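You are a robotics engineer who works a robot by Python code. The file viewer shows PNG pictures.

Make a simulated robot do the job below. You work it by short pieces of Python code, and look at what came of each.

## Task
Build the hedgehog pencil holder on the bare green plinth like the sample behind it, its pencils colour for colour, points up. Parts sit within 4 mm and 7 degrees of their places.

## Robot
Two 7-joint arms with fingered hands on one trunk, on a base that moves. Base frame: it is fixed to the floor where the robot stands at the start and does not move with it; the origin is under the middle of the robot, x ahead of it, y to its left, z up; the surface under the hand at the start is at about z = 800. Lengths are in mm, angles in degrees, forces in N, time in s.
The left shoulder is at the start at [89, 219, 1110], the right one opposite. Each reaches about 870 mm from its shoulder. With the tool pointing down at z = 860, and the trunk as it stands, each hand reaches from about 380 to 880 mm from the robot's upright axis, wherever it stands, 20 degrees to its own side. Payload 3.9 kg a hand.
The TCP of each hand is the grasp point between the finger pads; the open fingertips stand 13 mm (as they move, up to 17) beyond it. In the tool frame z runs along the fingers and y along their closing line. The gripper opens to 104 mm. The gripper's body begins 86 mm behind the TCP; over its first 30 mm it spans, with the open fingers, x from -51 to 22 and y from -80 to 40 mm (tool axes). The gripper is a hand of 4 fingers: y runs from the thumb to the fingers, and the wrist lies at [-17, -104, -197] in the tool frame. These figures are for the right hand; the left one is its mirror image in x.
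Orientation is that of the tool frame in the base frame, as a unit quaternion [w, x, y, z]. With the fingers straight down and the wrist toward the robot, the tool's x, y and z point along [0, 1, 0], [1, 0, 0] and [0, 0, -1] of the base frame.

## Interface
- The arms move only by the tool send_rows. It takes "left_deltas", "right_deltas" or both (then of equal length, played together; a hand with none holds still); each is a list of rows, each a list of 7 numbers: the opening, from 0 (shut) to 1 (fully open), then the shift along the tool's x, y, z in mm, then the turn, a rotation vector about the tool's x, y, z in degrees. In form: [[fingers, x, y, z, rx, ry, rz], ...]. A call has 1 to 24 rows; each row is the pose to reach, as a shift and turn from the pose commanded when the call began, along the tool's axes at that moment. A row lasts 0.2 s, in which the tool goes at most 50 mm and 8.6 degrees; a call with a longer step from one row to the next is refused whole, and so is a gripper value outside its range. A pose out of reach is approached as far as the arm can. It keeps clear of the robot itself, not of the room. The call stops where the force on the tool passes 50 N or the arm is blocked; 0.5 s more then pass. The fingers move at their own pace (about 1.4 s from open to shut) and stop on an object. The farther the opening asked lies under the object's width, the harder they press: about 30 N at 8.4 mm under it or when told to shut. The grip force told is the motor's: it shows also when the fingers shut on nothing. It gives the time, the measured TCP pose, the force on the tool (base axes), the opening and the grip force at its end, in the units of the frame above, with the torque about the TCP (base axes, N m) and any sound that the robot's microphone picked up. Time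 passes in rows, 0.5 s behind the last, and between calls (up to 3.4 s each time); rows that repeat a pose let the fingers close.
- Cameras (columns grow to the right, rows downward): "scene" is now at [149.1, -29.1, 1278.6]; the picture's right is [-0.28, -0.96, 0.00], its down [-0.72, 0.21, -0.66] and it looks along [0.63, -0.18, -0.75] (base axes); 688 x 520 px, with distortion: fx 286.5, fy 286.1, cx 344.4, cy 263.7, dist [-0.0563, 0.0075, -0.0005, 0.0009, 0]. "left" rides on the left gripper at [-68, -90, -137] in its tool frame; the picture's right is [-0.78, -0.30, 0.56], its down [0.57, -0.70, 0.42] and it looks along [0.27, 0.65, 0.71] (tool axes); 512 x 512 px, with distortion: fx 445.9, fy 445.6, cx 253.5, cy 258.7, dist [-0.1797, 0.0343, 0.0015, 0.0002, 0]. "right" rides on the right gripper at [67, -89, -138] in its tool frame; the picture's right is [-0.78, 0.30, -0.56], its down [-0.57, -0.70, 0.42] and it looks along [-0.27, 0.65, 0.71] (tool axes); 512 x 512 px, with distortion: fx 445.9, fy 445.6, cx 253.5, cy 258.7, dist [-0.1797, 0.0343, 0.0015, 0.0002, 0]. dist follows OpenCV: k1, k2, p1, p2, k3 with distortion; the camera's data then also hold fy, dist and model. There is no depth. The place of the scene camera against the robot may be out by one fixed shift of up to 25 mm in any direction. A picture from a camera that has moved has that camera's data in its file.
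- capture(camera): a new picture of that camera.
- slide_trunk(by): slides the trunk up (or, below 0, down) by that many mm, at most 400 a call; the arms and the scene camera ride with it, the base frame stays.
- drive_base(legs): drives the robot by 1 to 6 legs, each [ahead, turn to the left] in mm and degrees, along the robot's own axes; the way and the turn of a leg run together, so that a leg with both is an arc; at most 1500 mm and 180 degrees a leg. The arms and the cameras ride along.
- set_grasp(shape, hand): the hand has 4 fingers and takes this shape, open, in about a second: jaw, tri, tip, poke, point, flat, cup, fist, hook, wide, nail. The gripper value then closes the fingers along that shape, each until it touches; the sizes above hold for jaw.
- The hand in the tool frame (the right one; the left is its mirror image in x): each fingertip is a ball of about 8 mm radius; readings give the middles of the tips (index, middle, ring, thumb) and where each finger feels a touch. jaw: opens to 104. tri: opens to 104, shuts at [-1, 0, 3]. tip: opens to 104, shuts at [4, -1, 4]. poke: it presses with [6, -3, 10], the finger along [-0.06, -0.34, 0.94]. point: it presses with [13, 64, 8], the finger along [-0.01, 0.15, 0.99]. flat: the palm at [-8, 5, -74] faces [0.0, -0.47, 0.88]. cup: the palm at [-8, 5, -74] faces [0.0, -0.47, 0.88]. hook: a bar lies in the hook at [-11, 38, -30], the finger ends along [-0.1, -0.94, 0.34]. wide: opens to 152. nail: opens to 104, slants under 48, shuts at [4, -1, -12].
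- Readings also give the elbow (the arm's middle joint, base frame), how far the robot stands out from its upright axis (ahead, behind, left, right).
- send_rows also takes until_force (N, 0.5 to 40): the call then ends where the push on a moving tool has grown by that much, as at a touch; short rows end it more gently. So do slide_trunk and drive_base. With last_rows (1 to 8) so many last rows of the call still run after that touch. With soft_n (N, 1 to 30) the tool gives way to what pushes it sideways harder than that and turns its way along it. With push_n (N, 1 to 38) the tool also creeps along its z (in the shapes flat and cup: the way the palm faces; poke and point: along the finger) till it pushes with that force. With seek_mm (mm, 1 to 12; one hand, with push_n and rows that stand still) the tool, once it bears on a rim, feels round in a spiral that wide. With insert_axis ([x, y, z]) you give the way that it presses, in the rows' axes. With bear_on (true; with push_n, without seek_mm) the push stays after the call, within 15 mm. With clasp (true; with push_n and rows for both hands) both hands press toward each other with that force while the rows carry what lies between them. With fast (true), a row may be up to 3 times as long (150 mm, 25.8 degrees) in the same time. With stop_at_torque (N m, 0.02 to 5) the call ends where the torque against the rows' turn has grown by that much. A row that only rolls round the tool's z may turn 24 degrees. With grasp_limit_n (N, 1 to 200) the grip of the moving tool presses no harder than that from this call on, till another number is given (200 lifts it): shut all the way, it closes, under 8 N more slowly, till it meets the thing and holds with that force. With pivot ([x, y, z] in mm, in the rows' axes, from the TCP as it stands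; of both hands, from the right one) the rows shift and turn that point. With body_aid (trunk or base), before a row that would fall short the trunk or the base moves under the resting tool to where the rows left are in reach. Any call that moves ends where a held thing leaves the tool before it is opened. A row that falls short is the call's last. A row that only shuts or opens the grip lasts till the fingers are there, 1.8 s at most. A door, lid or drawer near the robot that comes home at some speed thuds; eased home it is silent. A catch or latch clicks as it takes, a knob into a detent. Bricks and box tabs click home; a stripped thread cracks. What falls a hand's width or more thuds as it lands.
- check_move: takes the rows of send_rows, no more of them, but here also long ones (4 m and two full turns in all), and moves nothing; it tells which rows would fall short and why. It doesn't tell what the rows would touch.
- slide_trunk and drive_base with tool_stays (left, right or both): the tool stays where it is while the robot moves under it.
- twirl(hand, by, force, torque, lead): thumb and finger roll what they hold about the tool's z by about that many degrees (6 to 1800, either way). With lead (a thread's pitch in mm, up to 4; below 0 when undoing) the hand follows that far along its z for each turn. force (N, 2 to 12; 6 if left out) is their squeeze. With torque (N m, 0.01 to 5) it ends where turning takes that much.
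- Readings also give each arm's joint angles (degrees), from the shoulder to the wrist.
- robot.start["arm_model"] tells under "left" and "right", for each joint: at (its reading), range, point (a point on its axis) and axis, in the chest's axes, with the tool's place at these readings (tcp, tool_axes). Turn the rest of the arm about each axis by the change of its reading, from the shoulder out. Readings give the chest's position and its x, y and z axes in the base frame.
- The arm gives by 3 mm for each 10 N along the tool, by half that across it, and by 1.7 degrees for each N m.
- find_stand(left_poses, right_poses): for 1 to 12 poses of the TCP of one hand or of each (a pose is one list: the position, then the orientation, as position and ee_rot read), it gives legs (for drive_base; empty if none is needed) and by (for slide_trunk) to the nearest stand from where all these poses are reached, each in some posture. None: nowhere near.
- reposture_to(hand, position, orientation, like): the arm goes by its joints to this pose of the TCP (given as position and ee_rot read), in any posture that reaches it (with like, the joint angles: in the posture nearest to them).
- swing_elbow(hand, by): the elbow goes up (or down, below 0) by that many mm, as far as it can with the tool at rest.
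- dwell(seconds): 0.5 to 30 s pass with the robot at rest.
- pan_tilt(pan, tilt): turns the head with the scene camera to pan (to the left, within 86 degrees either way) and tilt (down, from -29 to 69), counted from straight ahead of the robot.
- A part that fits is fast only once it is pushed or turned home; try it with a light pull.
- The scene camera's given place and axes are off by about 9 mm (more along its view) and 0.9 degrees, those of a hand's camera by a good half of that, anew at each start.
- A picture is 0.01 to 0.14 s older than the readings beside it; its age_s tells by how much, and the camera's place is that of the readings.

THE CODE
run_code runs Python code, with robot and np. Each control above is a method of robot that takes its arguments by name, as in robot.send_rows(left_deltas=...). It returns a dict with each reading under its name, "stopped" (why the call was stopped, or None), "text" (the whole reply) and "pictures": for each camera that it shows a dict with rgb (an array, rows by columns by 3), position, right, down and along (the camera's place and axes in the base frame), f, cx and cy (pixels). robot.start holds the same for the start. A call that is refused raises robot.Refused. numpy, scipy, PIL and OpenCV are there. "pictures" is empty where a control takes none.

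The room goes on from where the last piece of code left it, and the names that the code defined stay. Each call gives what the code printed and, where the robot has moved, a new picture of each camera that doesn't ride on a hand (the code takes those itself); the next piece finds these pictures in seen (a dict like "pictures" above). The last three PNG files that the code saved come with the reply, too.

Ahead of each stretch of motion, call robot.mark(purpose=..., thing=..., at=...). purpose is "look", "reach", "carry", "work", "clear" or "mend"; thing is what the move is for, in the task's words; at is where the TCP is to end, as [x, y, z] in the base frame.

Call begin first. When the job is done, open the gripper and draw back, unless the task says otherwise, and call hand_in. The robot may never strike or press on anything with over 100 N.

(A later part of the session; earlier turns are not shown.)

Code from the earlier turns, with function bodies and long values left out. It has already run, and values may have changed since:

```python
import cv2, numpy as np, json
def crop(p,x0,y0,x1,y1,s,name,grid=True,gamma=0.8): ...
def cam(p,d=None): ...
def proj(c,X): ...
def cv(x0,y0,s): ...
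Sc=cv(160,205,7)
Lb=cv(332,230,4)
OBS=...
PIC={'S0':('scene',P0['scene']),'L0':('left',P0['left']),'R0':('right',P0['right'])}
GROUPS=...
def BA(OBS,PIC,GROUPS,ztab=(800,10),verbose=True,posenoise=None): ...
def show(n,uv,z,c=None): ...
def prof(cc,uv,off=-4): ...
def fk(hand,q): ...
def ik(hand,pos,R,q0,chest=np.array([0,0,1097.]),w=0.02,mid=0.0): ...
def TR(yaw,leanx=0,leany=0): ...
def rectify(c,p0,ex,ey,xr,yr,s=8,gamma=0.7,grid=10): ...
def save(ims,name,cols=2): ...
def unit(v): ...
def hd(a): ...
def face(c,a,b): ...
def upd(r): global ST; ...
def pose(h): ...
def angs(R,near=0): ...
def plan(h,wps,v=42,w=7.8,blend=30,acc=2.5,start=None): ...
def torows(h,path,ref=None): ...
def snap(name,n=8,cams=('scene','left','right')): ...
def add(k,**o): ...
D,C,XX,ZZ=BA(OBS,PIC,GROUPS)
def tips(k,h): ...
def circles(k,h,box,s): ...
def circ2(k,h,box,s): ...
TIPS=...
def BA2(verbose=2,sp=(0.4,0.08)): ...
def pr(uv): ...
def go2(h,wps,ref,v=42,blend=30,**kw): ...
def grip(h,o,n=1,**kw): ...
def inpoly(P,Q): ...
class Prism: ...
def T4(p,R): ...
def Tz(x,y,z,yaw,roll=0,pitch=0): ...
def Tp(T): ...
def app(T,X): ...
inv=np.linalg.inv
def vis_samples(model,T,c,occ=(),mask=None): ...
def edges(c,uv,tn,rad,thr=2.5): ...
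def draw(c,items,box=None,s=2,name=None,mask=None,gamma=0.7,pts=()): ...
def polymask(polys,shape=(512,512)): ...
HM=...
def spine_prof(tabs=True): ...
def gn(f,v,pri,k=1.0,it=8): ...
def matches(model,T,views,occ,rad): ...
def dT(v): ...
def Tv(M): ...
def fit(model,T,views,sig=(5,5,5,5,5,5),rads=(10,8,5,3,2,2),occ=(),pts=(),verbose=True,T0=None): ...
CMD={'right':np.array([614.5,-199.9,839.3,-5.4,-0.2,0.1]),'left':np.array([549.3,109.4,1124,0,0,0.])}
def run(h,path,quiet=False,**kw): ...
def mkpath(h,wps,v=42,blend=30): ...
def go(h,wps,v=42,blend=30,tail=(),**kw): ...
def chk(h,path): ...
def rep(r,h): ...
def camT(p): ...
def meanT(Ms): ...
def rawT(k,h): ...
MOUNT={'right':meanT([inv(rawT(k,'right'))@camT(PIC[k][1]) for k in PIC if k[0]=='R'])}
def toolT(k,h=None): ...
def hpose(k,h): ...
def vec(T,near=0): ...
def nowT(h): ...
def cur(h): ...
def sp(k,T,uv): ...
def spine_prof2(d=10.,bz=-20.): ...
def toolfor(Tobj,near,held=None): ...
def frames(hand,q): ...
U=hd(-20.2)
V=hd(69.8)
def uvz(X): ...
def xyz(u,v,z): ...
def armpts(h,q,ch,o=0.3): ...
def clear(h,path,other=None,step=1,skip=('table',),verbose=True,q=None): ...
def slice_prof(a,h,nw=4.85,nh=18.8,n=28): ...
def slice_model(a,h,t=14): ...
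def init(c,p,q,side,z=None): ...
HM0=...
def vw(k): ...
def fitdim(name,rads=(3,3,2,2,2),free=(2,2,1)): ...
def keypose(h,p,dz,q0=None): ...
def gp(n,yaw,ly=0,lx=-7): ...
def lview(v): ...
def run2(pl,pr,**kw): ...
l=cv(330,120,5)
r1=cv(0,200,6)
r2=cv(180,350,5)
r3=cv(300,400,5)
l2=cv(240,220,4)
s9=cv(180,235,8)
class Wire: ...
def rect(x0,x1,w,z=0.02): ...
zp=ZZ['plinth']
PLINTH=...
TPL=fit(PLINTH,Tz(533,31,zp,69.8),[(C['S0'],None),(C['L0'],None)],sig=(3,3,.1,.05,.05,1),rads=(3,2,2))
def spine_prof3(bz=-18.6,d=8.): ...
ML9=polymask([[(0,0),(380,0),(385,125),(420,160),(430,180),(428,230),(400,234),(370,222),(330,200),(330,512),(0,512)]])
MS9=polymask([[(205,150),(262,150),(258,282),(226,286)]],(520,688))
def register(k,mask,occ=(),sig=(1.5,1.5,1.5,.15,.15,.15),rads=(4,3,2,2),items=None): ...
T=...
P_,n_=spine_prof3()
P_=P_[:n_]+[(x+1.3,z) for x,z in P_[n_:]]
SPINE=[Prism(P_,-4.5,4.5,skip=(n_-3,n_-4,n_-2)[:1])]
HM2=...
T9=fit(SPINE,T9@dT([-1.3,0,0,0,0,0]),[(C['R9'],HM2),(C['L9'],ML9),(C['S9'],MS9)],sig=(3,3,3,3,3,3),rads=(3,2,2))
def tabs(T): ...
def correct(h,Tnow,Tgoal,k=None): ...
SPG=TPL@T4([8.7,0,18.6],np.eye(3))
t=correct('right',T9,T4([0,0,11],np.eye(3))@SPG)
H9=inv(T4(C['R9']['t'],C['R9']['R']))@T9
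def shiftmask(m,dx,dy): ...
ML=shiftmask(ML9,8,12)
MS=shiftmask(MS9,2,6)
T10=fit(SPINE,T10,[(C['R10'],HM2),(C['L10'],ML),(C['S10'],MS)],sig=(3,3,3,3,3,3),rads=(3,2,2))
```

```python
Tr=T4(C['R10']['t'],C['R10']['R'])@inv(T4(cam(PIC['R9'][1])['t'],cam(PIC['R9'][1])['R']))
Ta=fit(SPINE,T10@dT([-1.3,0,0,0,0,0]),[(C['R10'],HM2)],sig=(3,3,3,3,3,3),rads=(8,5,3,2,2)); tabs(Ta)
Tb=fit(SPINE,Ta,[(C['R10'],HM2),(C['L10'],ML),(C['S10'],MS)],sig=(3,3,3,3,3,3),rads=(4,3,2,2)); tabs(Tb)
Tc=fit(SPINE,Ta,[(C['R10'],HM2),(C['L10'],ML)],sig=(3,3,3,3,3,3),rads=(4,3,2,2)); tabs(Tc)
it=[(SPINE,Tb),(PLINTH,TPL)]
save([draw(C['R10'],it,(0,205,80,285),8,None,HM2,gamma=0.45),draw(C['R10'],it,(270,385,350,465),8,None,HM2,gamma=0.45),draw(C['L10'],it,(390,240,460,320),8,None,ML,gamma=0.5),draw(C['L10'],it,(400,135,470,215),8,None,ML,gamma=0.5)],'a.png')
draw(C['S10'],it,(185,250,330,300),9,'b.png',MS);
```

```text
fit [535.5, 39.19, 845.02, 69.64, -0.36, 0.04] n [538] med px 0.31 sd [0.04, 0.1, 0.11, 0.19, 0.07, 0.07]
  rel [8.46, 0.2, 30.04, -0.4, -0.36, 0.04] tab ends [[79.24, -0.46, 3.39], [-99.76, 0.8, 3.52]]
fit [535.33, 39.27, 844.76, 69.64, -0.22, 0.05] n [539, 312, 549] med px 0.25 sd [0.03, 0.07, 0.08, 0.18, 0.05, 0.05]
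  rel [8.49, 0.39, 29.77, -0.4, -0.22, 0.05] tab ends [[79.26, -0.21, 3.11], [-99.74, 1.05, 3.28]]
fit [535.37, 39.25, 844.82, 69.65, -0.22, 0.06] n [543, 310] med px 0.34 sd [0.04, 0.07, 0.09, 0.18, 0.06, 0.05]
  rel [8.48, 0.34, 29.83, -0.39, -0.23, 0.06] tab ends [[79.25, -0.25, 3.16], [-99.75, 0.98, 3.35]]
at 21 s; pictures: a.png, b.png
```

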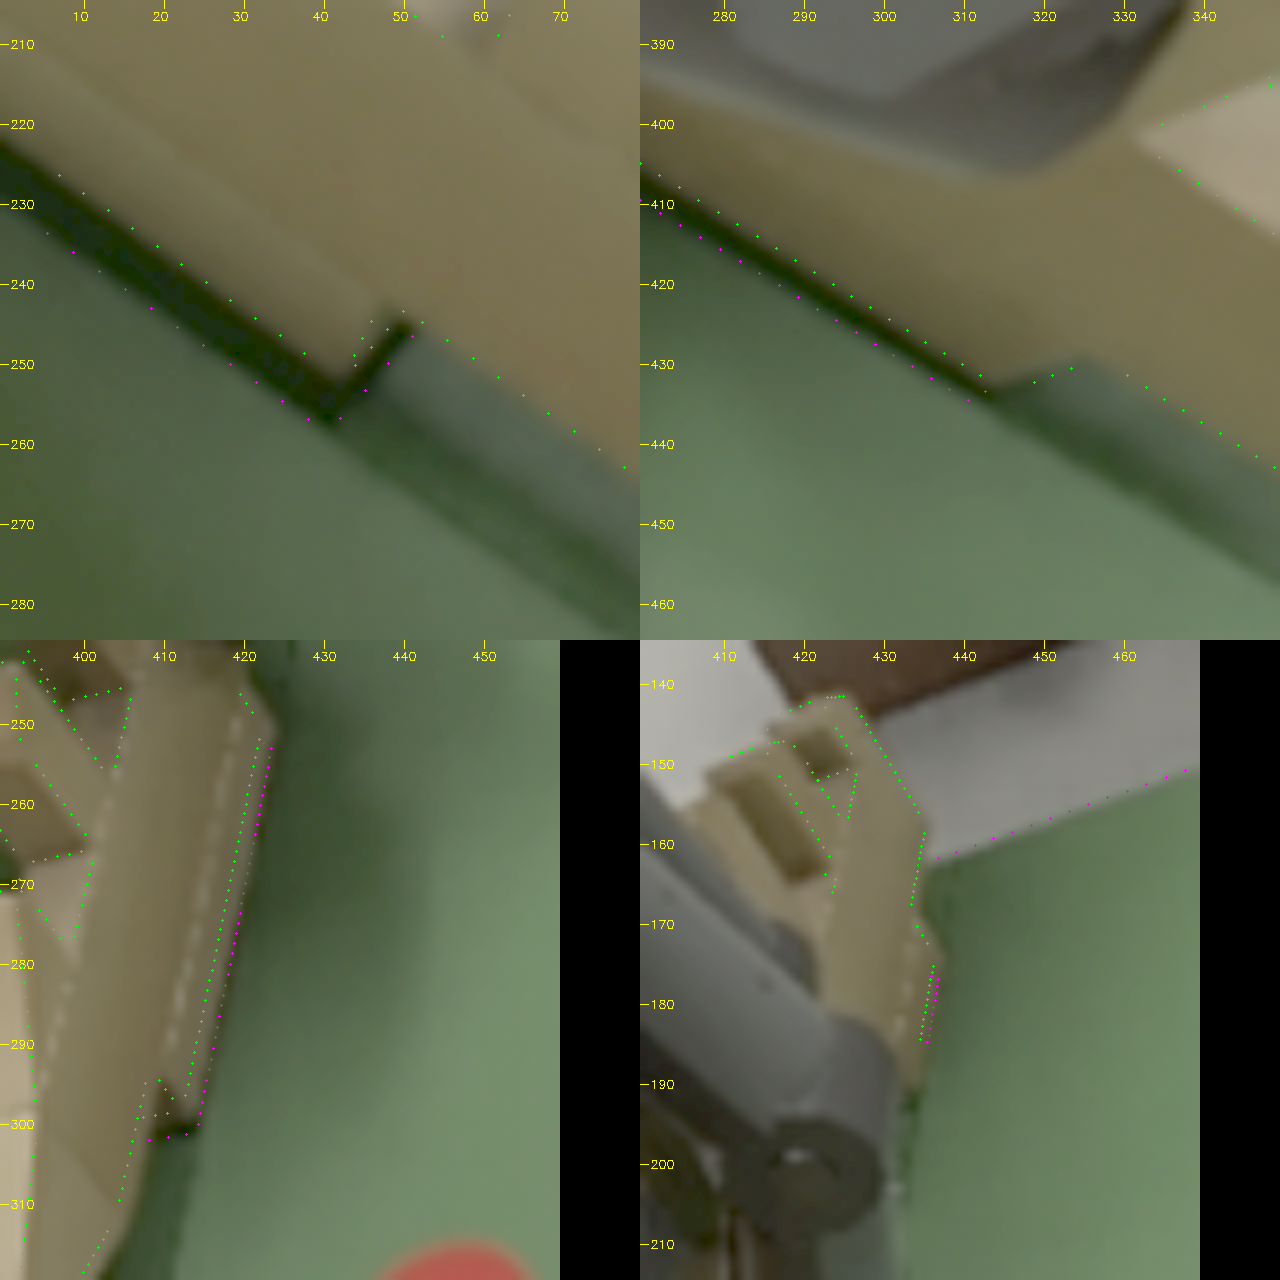

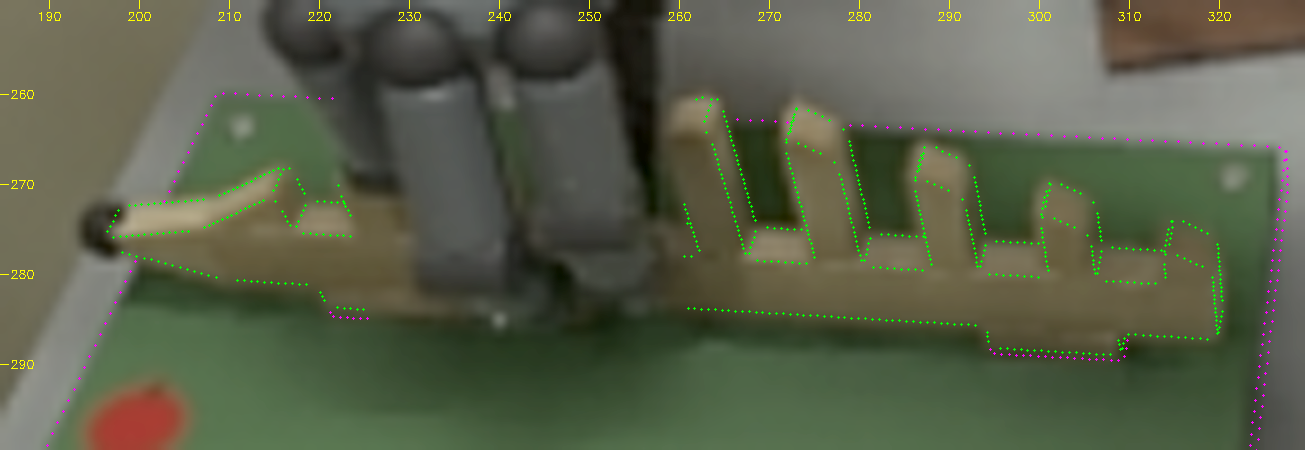

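```python
robot.mark(purpose='work',thing='spine into the slots of the plinth',at=[538,40,835])
t1=correct('right',Tb,T4([0,0,11],np.eye(3))@SPG); t2=t1-[0,0,13,0,0,0]; print(CMD['right'],t1)
path=[np.r_[t1,0],np.r_[t1,0]]+[np.r_[t1+(t2-t1)*s,0] for s in np.linspace(0,1,8)[1:]]
r=run('right',path,until_force=5)
snap(11)
def held_fit(n,Tprev,kprev,model,masks,reg=True,items=None):
    T=T4(C['R%s'%n]['t'],C['R%s'%n]['R']); 
    T=T4(cam(PIC['R%s'%n][1],D['right'])['t'],cam(PIC['R%s'%n][1],D['right'])['R'])
    for k,m in masks: register(k+str(n),m,[(model,T4(C['R%s'%n]['t'],C['R%s'%n]['R'])@inv(T4(C[kprev]['t'],C[kprev]['R']))@Tprev)],items=items)
    T=T4(C['R%s'%n]['t'],C['R%s'%n]['R'])@inv(T4(C[kprev]['t'],C[kprev]['R']))@Tprev
    return fit(model,T,[(C[k+str(n)],m) for k,m in masks],sig=(3,3,3,3,3,3),rads=(5,3,2,2))
ML2=shiftmask(ML,6,10); MS2=shiftmask(MS,2,5)
T11=held_fit(11,Tb,'R10',SPINE,[('R',HM2),('L',ML2),('S',MS2)]); tabs(T11)
draw(C['R11'],[(SPINE,T11),(PLINTH,TPL)],(0,120,440,512),2,'a.png',HM2);
crop(C['L11']['rgb'],330,120,512,380,4,'b.png');
```

```text
[538.4  39.  845.8 161.3  -7.1   1. ] [538.9  39.1 845.7 161.7  -7.4   0.9]
t 22.9 stop: stopped in row 6 (right hand): the force on the tool changed by as much as was asked; the commanded pose now lies on the row's line, as far along as the tool got | right [537.86, 41.71, 845.09, 161.46, -7.04, 0.58] F [0.5, 1.4, 1.7] T [0.0, 0.01, 0.03] open 4.2 grip 29.8 {'right_touch': [[7.7, 6.5, 3.2], [-11.5, 4.9, 2.6], None, [0.2, -4.0, 3.4]], 'stopped in row 6 (right hand)': "the force on the tool changed by as much as was asked; the commanded pose now lies on the row's line, as far along as the tool got"}
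   err [0.0, 0.0, 0.0, 0.0, 0.0, 0.0]
reg R11 [0.06, -1.0, -2.69, 0.01, -0.01, 0.18] n 114 med 0.25
reg L11 [-0.0, 0.49, -1.45, 0.03, 0.02, -0.0] n 288 med 0.09
reg S11 [-0.01, -0.18, -0.26, 0.02, -0.01, -0.0] n 286 med 0.09
fit [536.43, 39.53, 843.7, 69.18, 0.52, 0.61] n [534, 281, 535] med px 0.22 sd [0.04, 0.07, 0.09, 0.18, 0.06, 0.05]
  rel [9.1, -0.56, 28.72, -0.87, 0.52, 0.61] tab ends [[79.61, -1.38, 1.36], [-99.36, 1.32, 3.28]]
at 23 s; pictures: scene, a.png, b.png
```

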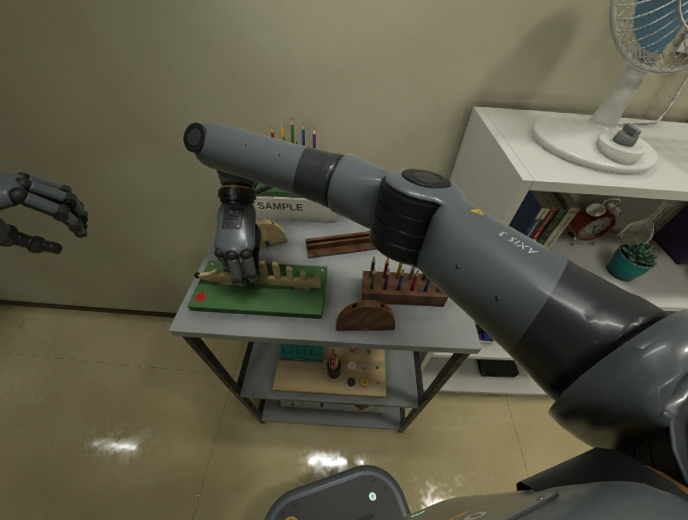

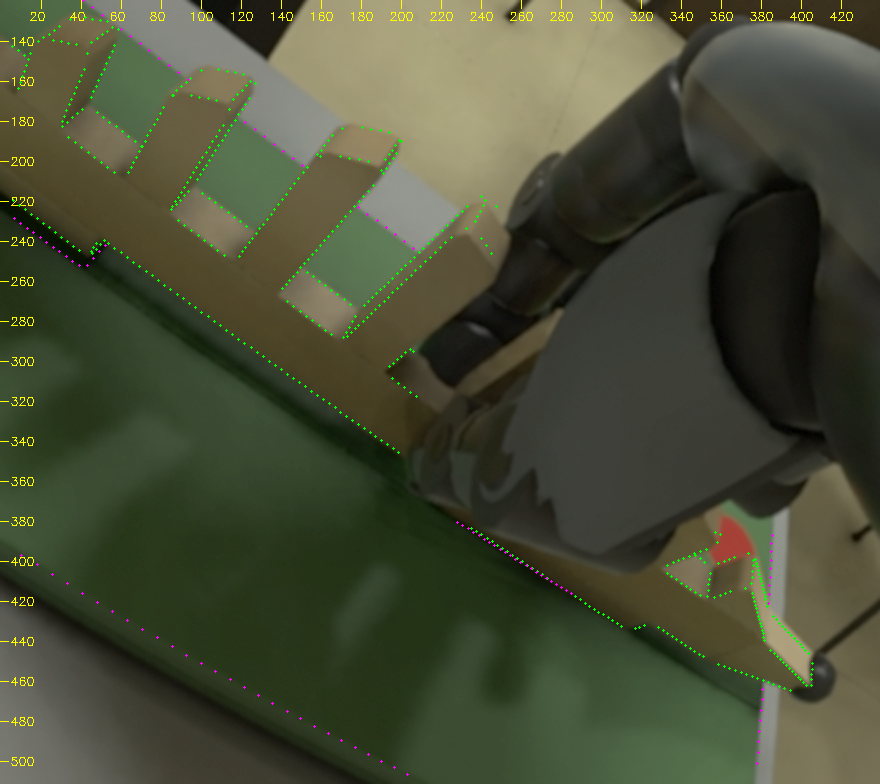

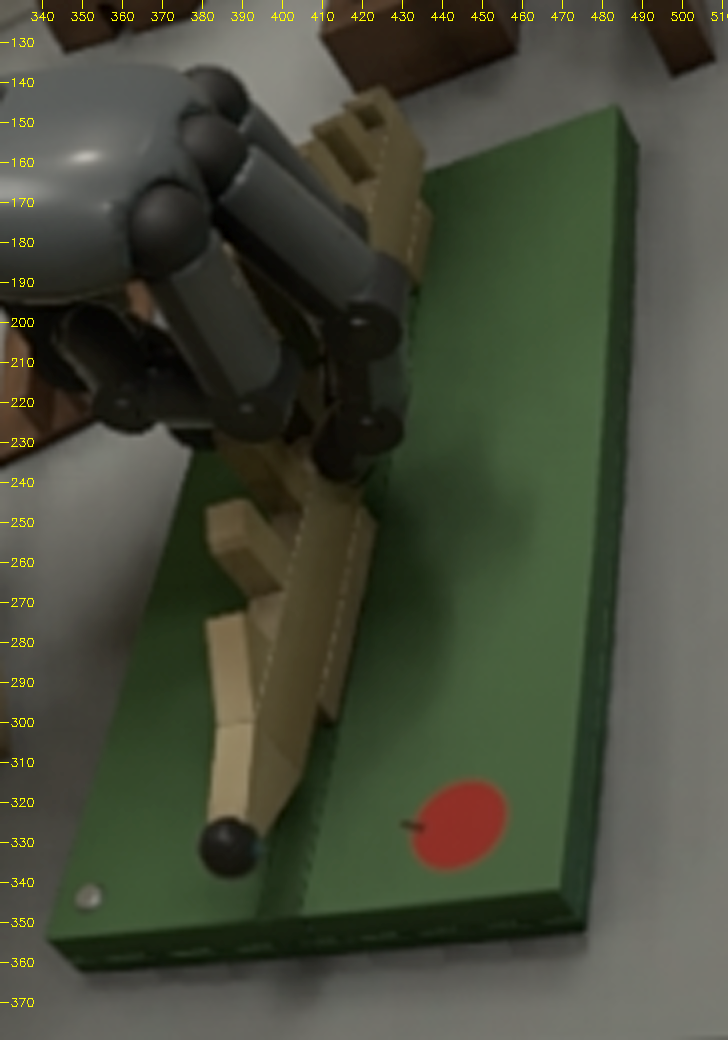

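```python
t1=correct('right',T11,T4([0,0,11.2],np.eye(3))@SPG@dT([0,0,0,0.3,0.5,0])); print(CMD['right'],t1)
r=run('right',[np.r_[CMD['right']+[0,0,1.2,0,0,0],0],np.r_[t1,0],np.r_[t1,0]])
snap(12)
T12=held_fit(12,T11,'R11',SPINE,[('R',HM2),('L',ML2),('S',MS2)]); tabs(T12)
it=[(SPINE,T12),(PLINTH,TPL)]
save([draw(C['R12'],it,(0,205,80,285),6,None,HM2,gamma=0.45),draw(C['R12'],it,(270,385,350,465),6,None,HM2,gamma=0.45),draw(C['L12'],it,(390,240,460,320),6,None,ML,gamma=0.5),draw(C['L12'],it,(400,135,470,215),6,None,ML,gamma=0.5)],'a.png')
```

```text
[537.9  41.7 845.1 161.5  -7.    0.6] [537.2  41.5 846.2 162.3  -6.8   0.5]
t 23.7 stop: None | right [538.21, 39.88, 845.87, 162.35, -7.06, 0.62] F [0.2, 1.7, 2.1] T [0.03, 0.01, -0.04] open 4.2 grip 30.4 {'right_touch': [[8.2, 5.6, 3.3], [-10.5, 4.2, 2.2], None, [0.2, -4.1, 2.5]]}
   err [1.05, -1.66, -0.31, 0.02, -0.24, 0.15]
reg R12 [0.54, -1.09, -2.27, 0.0, 0.02, 0.22] n 123 med 0.34
reg L12 [-0.1, 0.45, -1.51, 0.03, 0.03, 0.01] n 290 med 0.12
reg S12 [0.04, -0.17, -0.33, 0.02, -0.01, 0.0] n 287 med 0.10
fit [536.37, 38.21, 844.32, 69.07, 0.63, 0.12] n [527, 280, 530] med px 0.24 sd [0.04, 0.07, 0.09, 0.18, 0.06, 0.05]
  rel [7.85, -0.96, 29.33, -0.98, 0.62, 0.12] tab ends [[78.58, -1.87, 2.58], [-100.39, 1.18, 2.97]]
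at 24 s; pictures: scene, a.png
```

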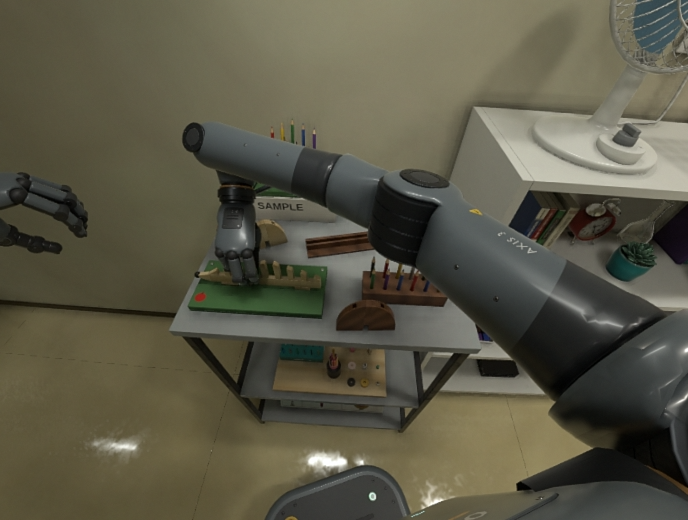

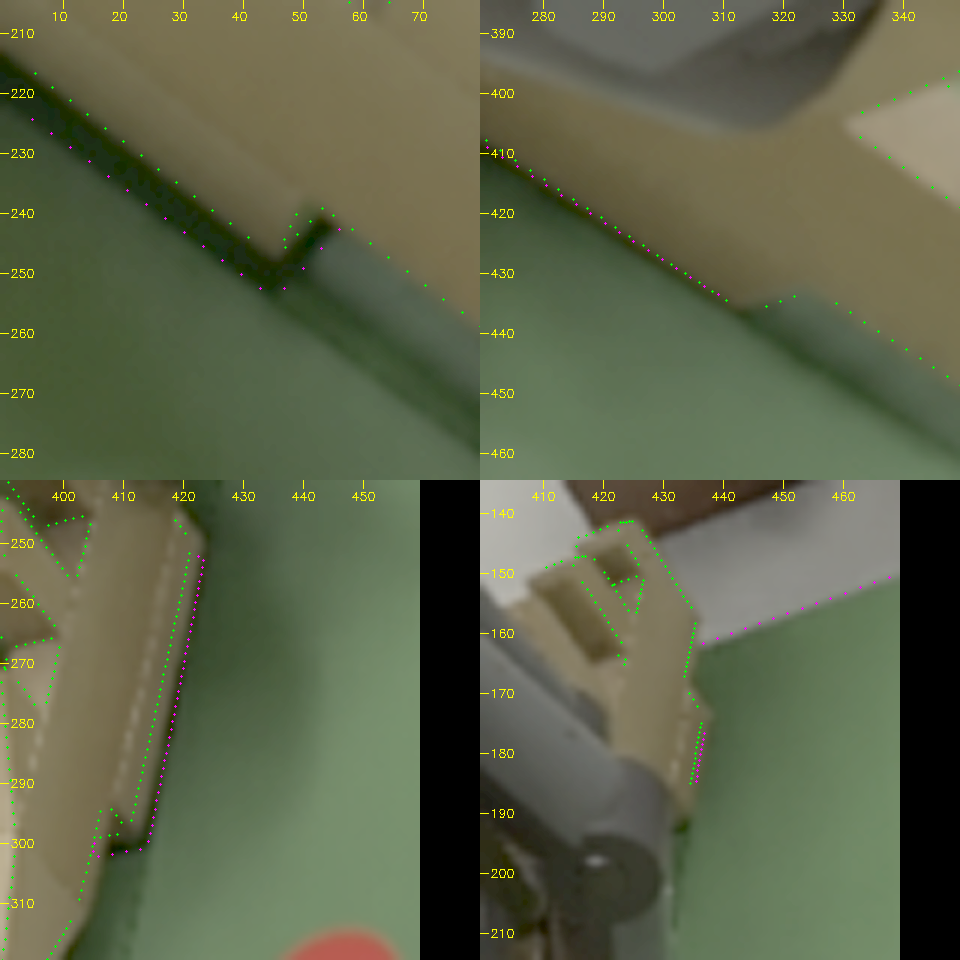

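```python
def spine_model(p):
    bz,d,w,wt,a0,a1,b0,b1,tw,pitch=p[:10]; tops=p[10:26].reshape(8,2); sn_=p[26:]
    P=[(-5*pitch-tw/2,bz)]
    for i,(h0,h1) in enumerate(tops):
        x=(i-5)*pitch-tw/2
        P+=([(x,0),(x,h0-2.5),(x+1.1,h0)] if i else [(x,h0-0.5)])+[(x+tw-1.1,h1),(x+tw,h1-2.5),(x+tw,0)]
    x=3*pitch-tw/2
    P+=[(x,0),(x,sn_[0]-2.5),(x+1.1,sn_[0]),(sn_[1],sn_[2]),(115,sn_[3]),(115,sn_[4]),(sn_[5],bz)]
    tab=lambda x0,x1:Prism([(x0,bz-d),(x1,bz-d),(x1,bz),(x0,bz)],-wt,wt,skip=(2,))
    return [Prism(P,-w,w,skip=(len(P)-3,)),tab(a0,a1),tab(b0,b1)]
def bary(model,X):
    best=np.full(len(X),1e9); out=np.zeros((len(X),4))
    for j,m in enumerate(model):
        w=X[:,None,[0,2]]-m.P[None]; t=np.clip((w*m.E[None]).sum(2)/m.L**2,0,1); d=np.linalg.norm(w-t[...,None]*m.E[None],axis=2); i=d.argmin(1); k=np.arange(len(X))
        f=(X[:,1]-m.y0)/(m.y1-m.y0); dd=d[k,i]+np.maximum(0,np.maximum(-f,f-1))*9+1e-3*np.minimum(abs(f),abs(1-f)); u=dd<best
        out[u]=np.c_[np.full(len(X),j),i,t[k,i],f][u]; best[u]=dd[u]
    return out
def unbary(model,B):
    X=np.zeros((len(B),3))
    for j,m in enumerate(model):
        k=B[:,0]==j; i=B[k,1].astype(int); p=m.P[i]+B[k,2,None]*m.E[i]; X[k]=np.c_[p[:,0],m.y0+B[k,3]*(m.y1-m.y0),p[:,1]]
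    return X
def joint(mk,p0,psig,sets,rads=(4,3,2,2)):
    n=len(p0); x=np.r_[np.zeros(n),np.zeros(6*len(sets))]; sig=np.r_[psig,np.concatenate([s[2] for s in sets])]
    for rad in rads:
        mo=mk(p0+x[:n]); Ms=[]
        for j,(T,views,_,occ) in enumerate(sets): Ms+=[(j,c,bary(mo,X),q,nr,w) for c,X,q,nr,w in matches(mo,T@dT(x[n+6*j:n+6*j+6]),views,occ,rad)]
        def f(x):
            m=mk(p0+x[:n]); return np.concatenate([np.sum((proj(c,app(sets[j][0]@dT(x[n+6*j:n+6*j+6]),unbary(m,B)))-q)*nr,1)*w/0.6 for j,c,B,q,nr,w in Ms])
        x,H=gn(f,x,lambda x:x/sig*2,max(0.9,rad/2),it=4)
    print('med',np.round(np.median(abs(f(x)))*.6,2)); return p0+x[:n],[s[0]@dT(x[n+6*j:n+6*j+6]) for j,s in enumerate(sets)],2*np.sqrt(np.diag(inv(H)))[:n]
p0=np.r_[-18.8,10,4.5,4.3,11.8,70.8,-108.2,-79.2,10,25,6,11.5,16.3,21.6,26,31.2,35.4,41,42.5,39.5,35.5,33,28.5,26,21.3,18.6,12,92,-1.3,-6,-10,91.5]
T9=fit(SPINE,T9@dT([-1,0,0,0,0,0]),[(C['R9'],HM2),(C['L9'],ML9),(C['S9'],MS9)],sig=(3,3,3,3,3,3),rads=(5,3,2,2))
Ts0=fit(SPINE,Tz(614,-199.5,833.9,-95.7),[(C['R0'],HM0),(C['S0'],None),(C['R1'],HM)],sig=(3,3,2,1,1,2),rads=(5,3,2),occ=())
RAIL=[Prism([(-120,-32),(85,-32),(85,-14.5),(-120,-14.5)],-10,10)]
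s3=[3]*6
sets=[(Ts0,[(C['R0'],HM0),(C['S0'],None),(C['R1'],HM)],s3,[(RAIL,Ts0)]),(T9,[(C['R9'],HM2),(C['L9'],ML9),(C['S9'],MS9)],s3,()),(Tb,[(C['R10'],HM2),(C['L10'],ML),(C['S10'],MS)],s3,()),(T12,[(C['R12'],HM2),(C['L12'],ML),(C['S12'],MS)],s3,()),(T11,[(C['R11'],HM2),(C['L11'],ML),(C['S11'],MS)],s3,())]
PS,Ts,sd_=joint(spine_model,p0,np.r_[1,2,.5,.5,1,1,1,1,.5,.2,[1.5]*22],sets)
print(np.round(PS,2).tolist()); print(np.round(sd_[:10],2).tolist())
SPINE=spine_model(PS); zb=PS[0]+-PS[1]
def tabs(T): M=inv(TPL)@T; print('  rel',Tp(M),'tab corners',app(M,[[PS[5],0,zb],[PS[4],0,zb],[PS[7],0,zb],[PS[6],0,zb]]).round(2).tolist())
for T in Ts[1:]: tabs(T)
T9,T10,T12,T11=Ts[1:]
it=[(SPINE,T9),(PLINTH,TPL)]
save([draw(C['R9'],it,(0,205,80,285),7,None,HM2,gamma=0.45),draw(C['R9'],it,(270,385,350,465),7,None,HM2,gamma=0.45),draw(C['L9'],it,(380,230,460,310),7,None,ML9,gamma=0.5),draw(C['L9'],it,(390,125,470,205),7,None,ML9,gamma=0.5)],'a.png')
```

```text
fit [533.82, 41.08, 858.26, 69.23, 0.56, -0.84] n [539, 332, 584] med px 0.27 sd [0.03, 0.07, 0.08, 0.18, 0.05, 0.05]
fit [615.02, -199.19, 833.54, -95.64, -0.33, -0.03] n [525, 833, 531] med px 0.14 sd [0.07, 0.13, 0.23, 0.18, 0.14, 0.08]
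med 0.15
[-19.64, 8.09, 4.49, 4.54, 11.1, 70.82, -108.45, -79.36, 10.27, 25.05, 6.37, 11.26, 17.47, 21.74, 27.14, 31.59, 36.77, 41.18, 41.76, 39.11, 35.31, 32.79, 28.33, 25.83, 21.3, 17.99, 12.36, 90.94, -0.13, -5.36, -10.73, 91.47]
[0.1, 0.31, 0.03, 0.2, 0.74, 0.29, 0.67, 0.15, 0.03, 0.02]
  rel [9.77, 2.64, 43.18, -0.78, 2.03, -0.8] tab corners [[80.97, 2.65, 16.46], [21.26, 3.46, 15.63], [-69.18, 4.69, 14.37], [-98.26, 5.09, 13.96]]
  rel [8.56, 0.59, 29.63, -0.4, 1.3, 0.07] tab corners [[79.34, 0.72, 1.82], [19.63, 1.14, 1.9], [-70.83, 1.77, 2.01], [-99.92, 1.98, 2.04]]
  rel [7.92, -0.79, 29.27, -0.96, 2.17, 0.14] tab corners [[78.68, -0.93, 1.39], [18.97, 0.08, 1.53], [-71.48, 1.6, 1.75], [-100.56, 2.09, 1.82]]
  rel [9.17, -0.38, 28.55, -0.89, 2.0, 0.63] tab corners [[79.68, -0.51, 0.06], [19.98, 0.42, 0.71], [-70.47, 1.83, 1.71], [-99.55, 2.28, 2.03]]
at 24 s; pictures: a.png
```

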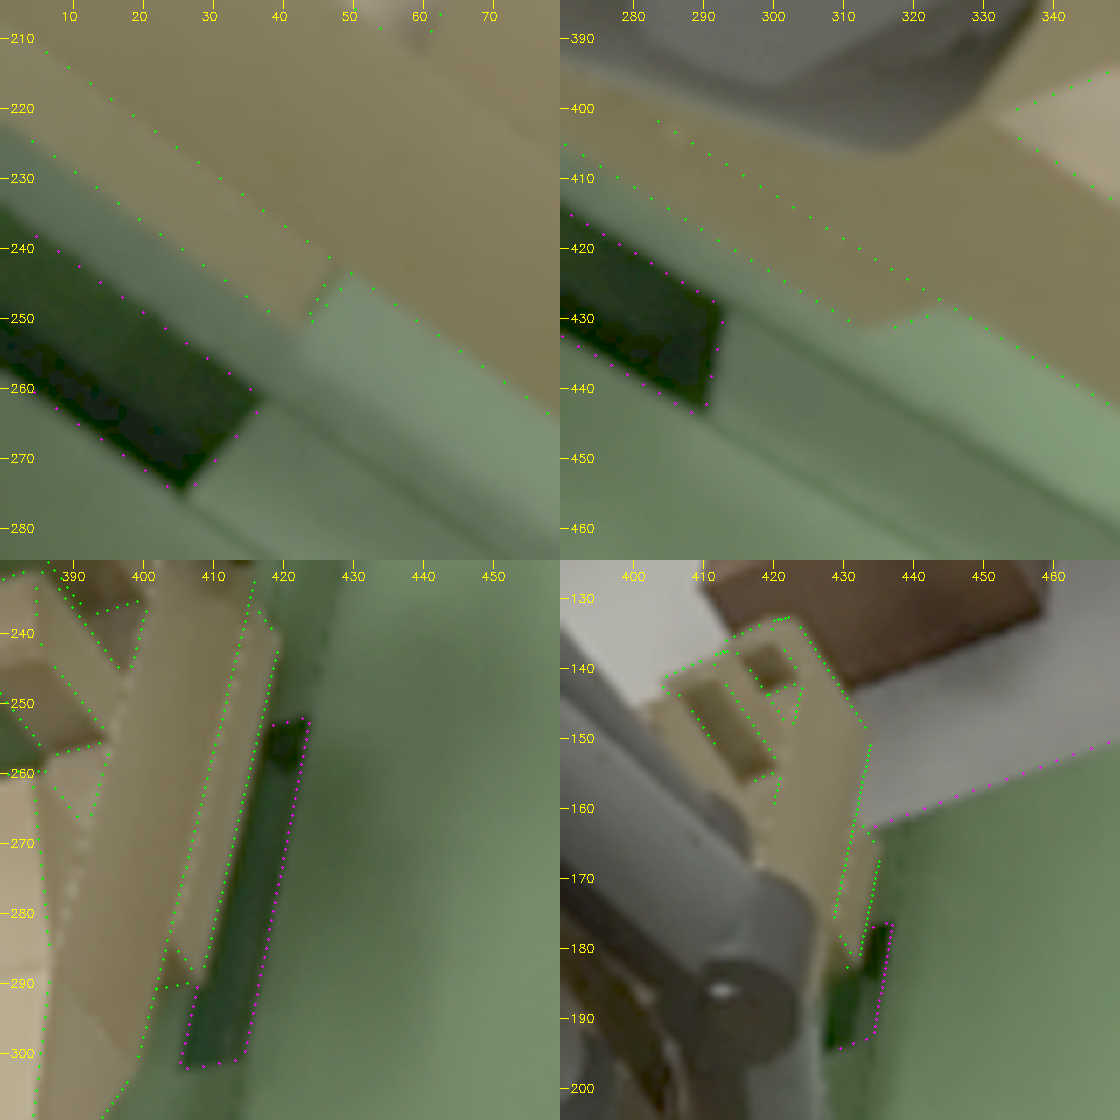

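```python
t1=CMD['right']+np.r_[0.9*V[:2]-0.3*U[:2],2.5,-0.6,0,0]
r=run('right',[np.r_[CMD['right']+[0,0,2,0,0,0],0],np.r_[t1,0]])
snap(13)
T13=held_fit(13,T12,'R12',SPINE,[('R',HM2),('L',ML),('S',MS)]); tabs(T13)
```

```text
t 24.3 stop: None | right [538.24, 40.91, 848.16, 161.8, -7.0, 0.63] F [-0.2, 0.2, -1.0] T [0.01, 0.01, 0.01] open 4.2 grip 30.5 {'right_touch': [[7.8, 6.0, 3.3], [-11.4, 5.0, 2.1], None, [-0.3, -4.4, 2.8]]}
   err [1.05, -1.58, -0.52, 0.07, -0.18, 0.16]
reg R13 [-0.36, -2.03, -1.82, 0.09, -0.05, 0.05] n 110 med 0.19
reg L13 [-0.19, 0.38, -1.58, 0.03, 0.02, 0.02] n 294 med 0.12
reg S13 [-0.12, -0.14, -0.37, 0.02, -0.02, 0.01] n 272 med 0.09
fit [535.26, 38.2, 846.42, 68.75, 2.33, -0.11] n [560, 369, 558] med px 0.18 sd [0.03, 0.06, 0.07, 0.13, 0.05, 0.04]
  rel [7.46, 0.09, 31.44, -1.3, 2.33, -0.11] tab corners [[78.33, -0.39, 3.86], [18.63, 0.96, 3.75], [-71.81, 3.01, 3.59], [-100.89, 3.67, 3.53]]
at 24 s; pictures: scene
```

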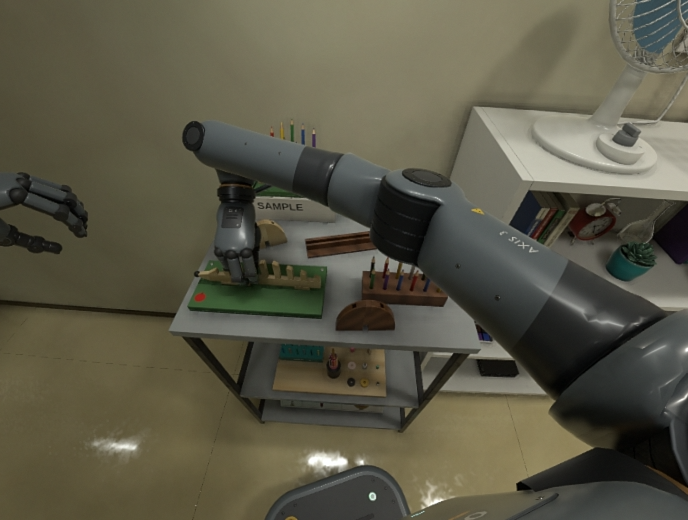

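```python
SPG=TPL@T4([8.75,0,19.6],np.eye(3))
up=lambda z:T4([0,0,z],np.eye(3))
t1=correct('right',T13,up(11.8)@SPG); print(CMD['right'],t1)
r=run('right',[np.r_[(CMD['right']+t1)/2,0],np.r_[t1,0]])
snap(14)
T14=held_fit(14,T13,'R13',SPINE,[('R',HM2),('L',ML),('S',MS)]); tabs(T14)
```

```text
[537.2  42.5 848.7 161.7  -6.8   0.5] [537.5  43.8 848.6 163.   -4.5   0.7]
t 25.2 stop: None | right [537.45, 43.04, 849.12, 163.11, -4.81, 0.7] F [-0.4, 0.4, -0.2] T [-0.01, 0.02, 0.01] open 3.8 grip 30.3 {'right_touch': [[8.7, 5.9, 2.8], [-10.4, 4.8, 3.4], None, [1.0, -3.8, 2.8]]}
   err [-0.08, -0.71, 0.48, 0.12, -0.31, 0.0]
reg R14 [-0.64, -0.79, -2.13, 0.05, -0.05, -0.01] n 112 med 0.15
reg L14 [-0.18, 0.32, -1.65, 0.04, 0.02, 0.02] n 308 med 0.13
reg S14 [-0.14, -0.18, -0.31, 0.02, -0.02, 0.0] n 292 med 0.09
fit [536.06, 40.52, 846.57, 70.7, 0.44, -0.22] n [546, 341, 569] med px 0.16 sd [0.03, 0.06, 0.08, 0.13, 0.05, 0.04]
  rel [9.91, 0.13, 31.59, 0.66, 0.44, -0.22] tab corners [[80.83, 1.16, 4.13], [21.12, 0.47, 3.9], [-69.34, -0.57, 3.55], [-98.42, -0.9, 3.44]]
at 25 s; pictures: scene
```

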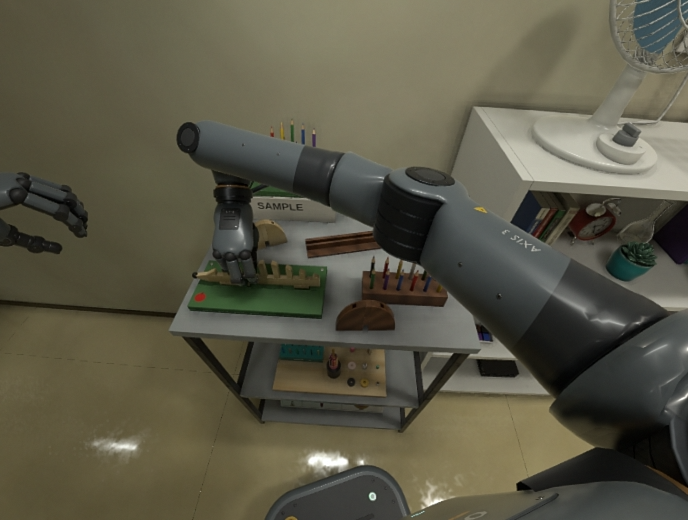

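```python
t1=correct('right',T14,up(11.0)@SPG@dT([0.2,-0.4,0,0,0,-0.1])); t2=t1-[0,0,14,0,0,0]; print(CMD['right'],t1)
path=[np.r_[t1,0],np.r_[t1,0]]+[np.r_[t1+(t2-t1)*s,0] for s in np.linspace(0,1,9)[1:]]
r=run('right',path,until_force=5)
snap(15)
T15=held_fit(15,T14,'R14',SPINE,[('R',HM2),('L',ML2),('S',MS2)]); tabs(T15)
save([crop(C['R15']['rgb'],0,120,440,512,2,'tmp0.jpg',gamma=0.6),crop(C['L15']['rgb'],330,120,512,380,3,'tmp0.jpg',gamma=0.6)],'a.png')
```

```text
[537.5  43.8 848.6 163.   -4.5   0.7] [537.7  42.7 847.6 162.2  -4.1   0.9]
t 27.9 stop: stopped in row 10 (right hand): the force on the tool changed by as much as was asked; the commanded pose now lies on the row's line, as far along as the tool got | right [537.37, 42.08, 836.64, 162.14, -4.29, 1.1] F [-0.1, -0.3, 0.9] T [0.01, -0.01, 0.02] open 3.8 grip 30.4 {'right_touch': [[7.3, 6.1, 2.8], [-10.6, 5.7, 3.0], None, [-0.6, -3.8, 3.2]], 'stopped in row 10 (right hand)': "the force on the tool changed by as much as was asked; the commanded pose now lies on the row's line, as far along as the tool got"}
   err [0.0, 0.0, 0.0, 0.0, 0.0, 0.0]
reg R15 [0.13, -1.05, -2.7, 0.03, -0.02, 0.03] n 103 med 0.21
reg L15 [-0.2, 0.39, -1.66, 0.03, 0.02, 0.03] n 274 med 0.14
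reg S15 [-0.1, -0.12, -0.32, 0.02, -0.02, 0.0] n 283 med 0.08
fit [536.2, 39.97, 835.14, 69.92, 0.15, -0.21] n [509, 326, 535] med px 0.22 sd [0.03, 0.07, 0.08, 0.18, 0.05, 0.05]
  rel [9.44, -0.19, 20.16, -0.13, 0.14, -0.21] tab corners [[80.35, -0.29, -7.32], [20.64, -0.15, -7.53], [-69.82, 0.05, -7.86], [-98.91, 0.12, -7.97]]
at 28 s; pictures: scene, a.png
```

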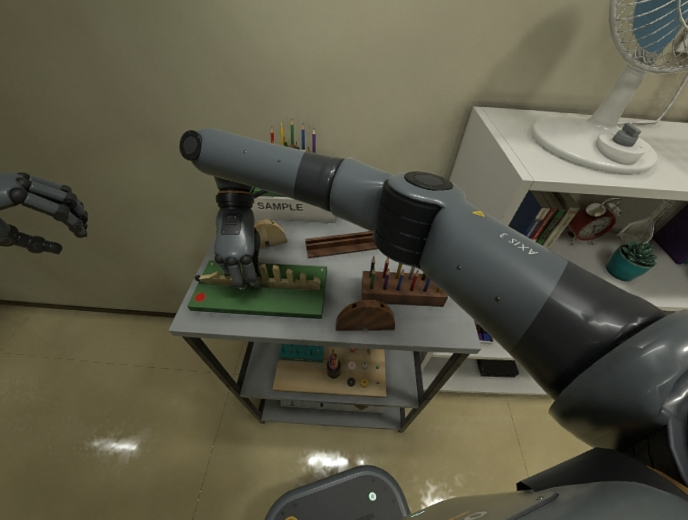

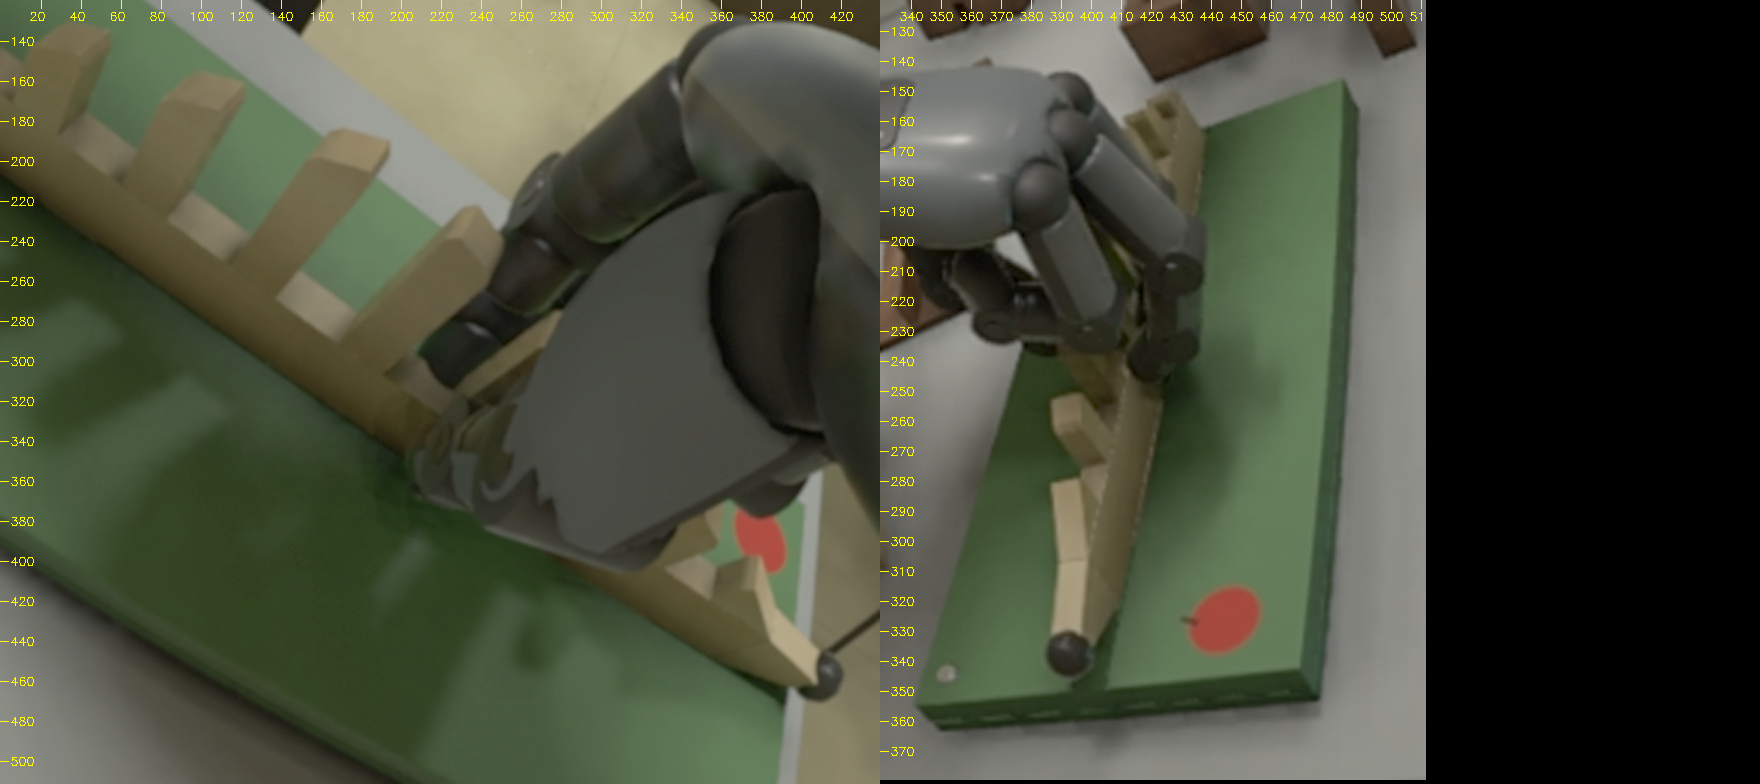

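```python
c0=CMD['right'].copy()
r=run('right',[np.r_[c0-[0,0,d,0,0,0],0] for d in (2,4,6,7,7)],until_force=12)
snap(16)
T16=held_fit(16,T15,'R15',SPINE,[('R',HM2),('L',ML2),('S',MS2)]); tabs(T16)
save([crop(C['L0']['rgb'],350,115,400,175,12,'tmp0.jpg',gamma=0.6),crop(C['L16']['rgb'],375,65,425,125,12,'tmp0.jpg',gamma=0.6)],'a.png')
```

```text
t 29.6 stop: stopped in row 5 (right hand): the force on the tool changed by as much as was asked; the commanded pose now lies on the row's line, as far along as the tool got | right [537.65, 42.14, 836.52, 162.16, -4.28, 1.11] F [-1.0, -0.8, 2.4] T [0.02, 0.01, 0.01] open 3.8 grip 29.8 {'right_touch': [[8.2, 6.2, 2.9], [-11.5, 5.0, 3.0], None, [-1.5, -4.0, 2.8]], 'stopped in row 5 (right hand)': "the force on the tool changed by as much as was asked; the commanded pose now lies on the row's line, as far along as the tool got"}
   err [0.0, 0.0, 0.0, 0.0, 0.0, 0.0]
reg R16 [0.14, -1.14, -2.63, 0.03, -0.02, 0.03] n 109 med 0.19
reg L16 [0.37, -0.44, -2.32, 0.1, 0.07, 0.01] n 286 med 0.18
reg S16 [0.02, -0.14, -0.39, 0.02, -0.01, -0.0] n 291 med 0.09
fit [536.41, 39.98, 835.18, 69.93, 0.94, -0.19] n [518, 322, 529] med px 0.22 sd [0.03, 0.07, 0.08, 0.18, 0.05, 0.05]
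  rel [9.52, -0.39, 20.19, -0.12, 0.94, -0.19] tab corners [[80.43, -0.08, -7.3], [20.72, 0.04, -7.5], [-69.75, 0.23, -7.79], [-98.83, 0.29, -7.89]]
at 30 s; pictures: scene, a.png
```

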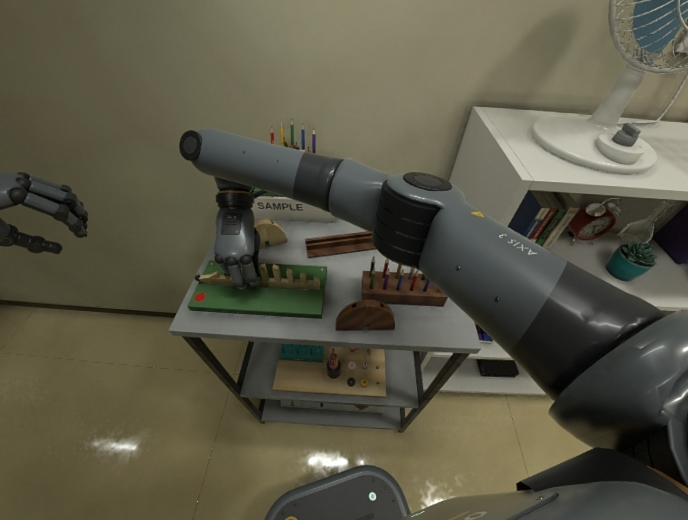

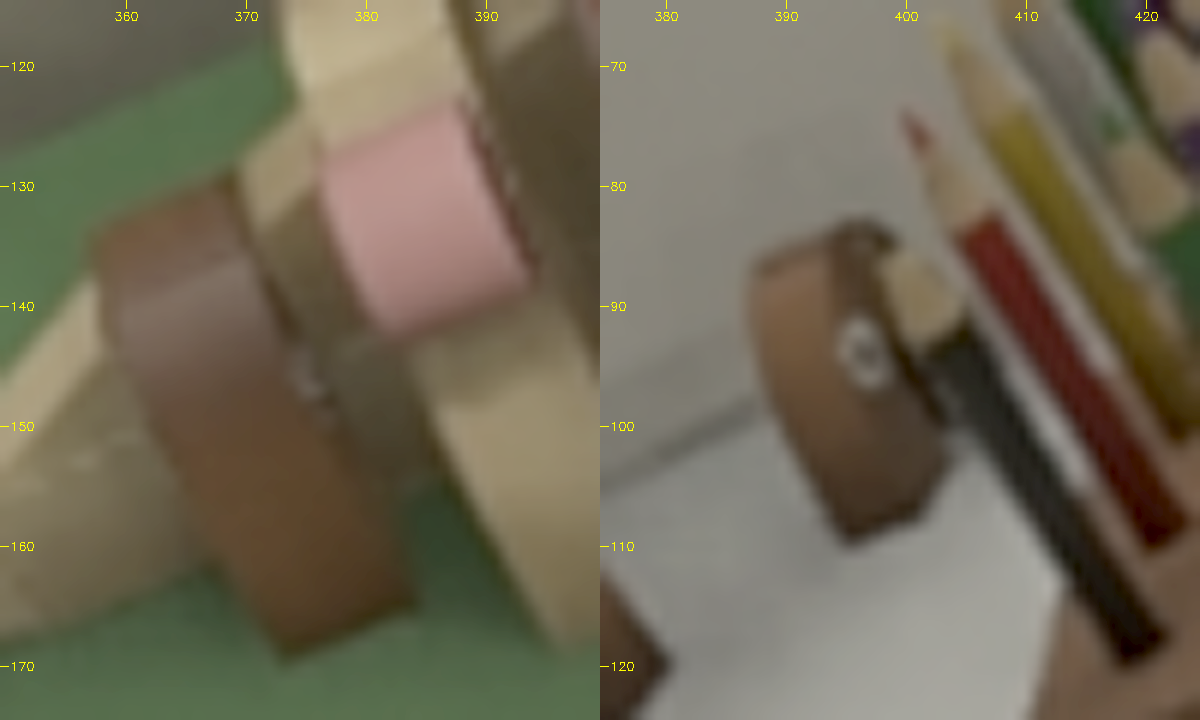

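```python
Tt=T4(C['R16']['t'],C['R16']['R'])@inv(dT(D['right']))@inv(MOUNT['right']); print(vec(Tt,160))
a=rectify(C['L16'],app(Tt,[-19,0,0]),Tt[:3,1],-Tt[:3,2],(-110,70),(-30,200),4,gamma=0.55)
b=rectify(C['L16'],app(Tt,[-38,0,0]),Tt[:3,1],-Tt[:3,2],(-110,70),(-30,200),4,gamma=0.55)
save([a,b],'a.png')
a=rectify(C['S0'],app(toolT('R0'),[0,-70,0]),-toolT('R0')[:3,0],-toolT('R0')[:3,2],(-50,50),(-30,120),4,gamma=0.55)
Tl=toolT('L16'); b=rectify(C['S16'],app(Tl,[-10,0,0]),Tl[:3,1],-Tl[:3,2],(-110,70),(-30,120),4,gamma=0.55)
save([a,b],'b.png')
```

```text
[538.2  40.6 838.9 162.2  -4.3   1.1]
at 30 s; pictures: a.png, b.png
```

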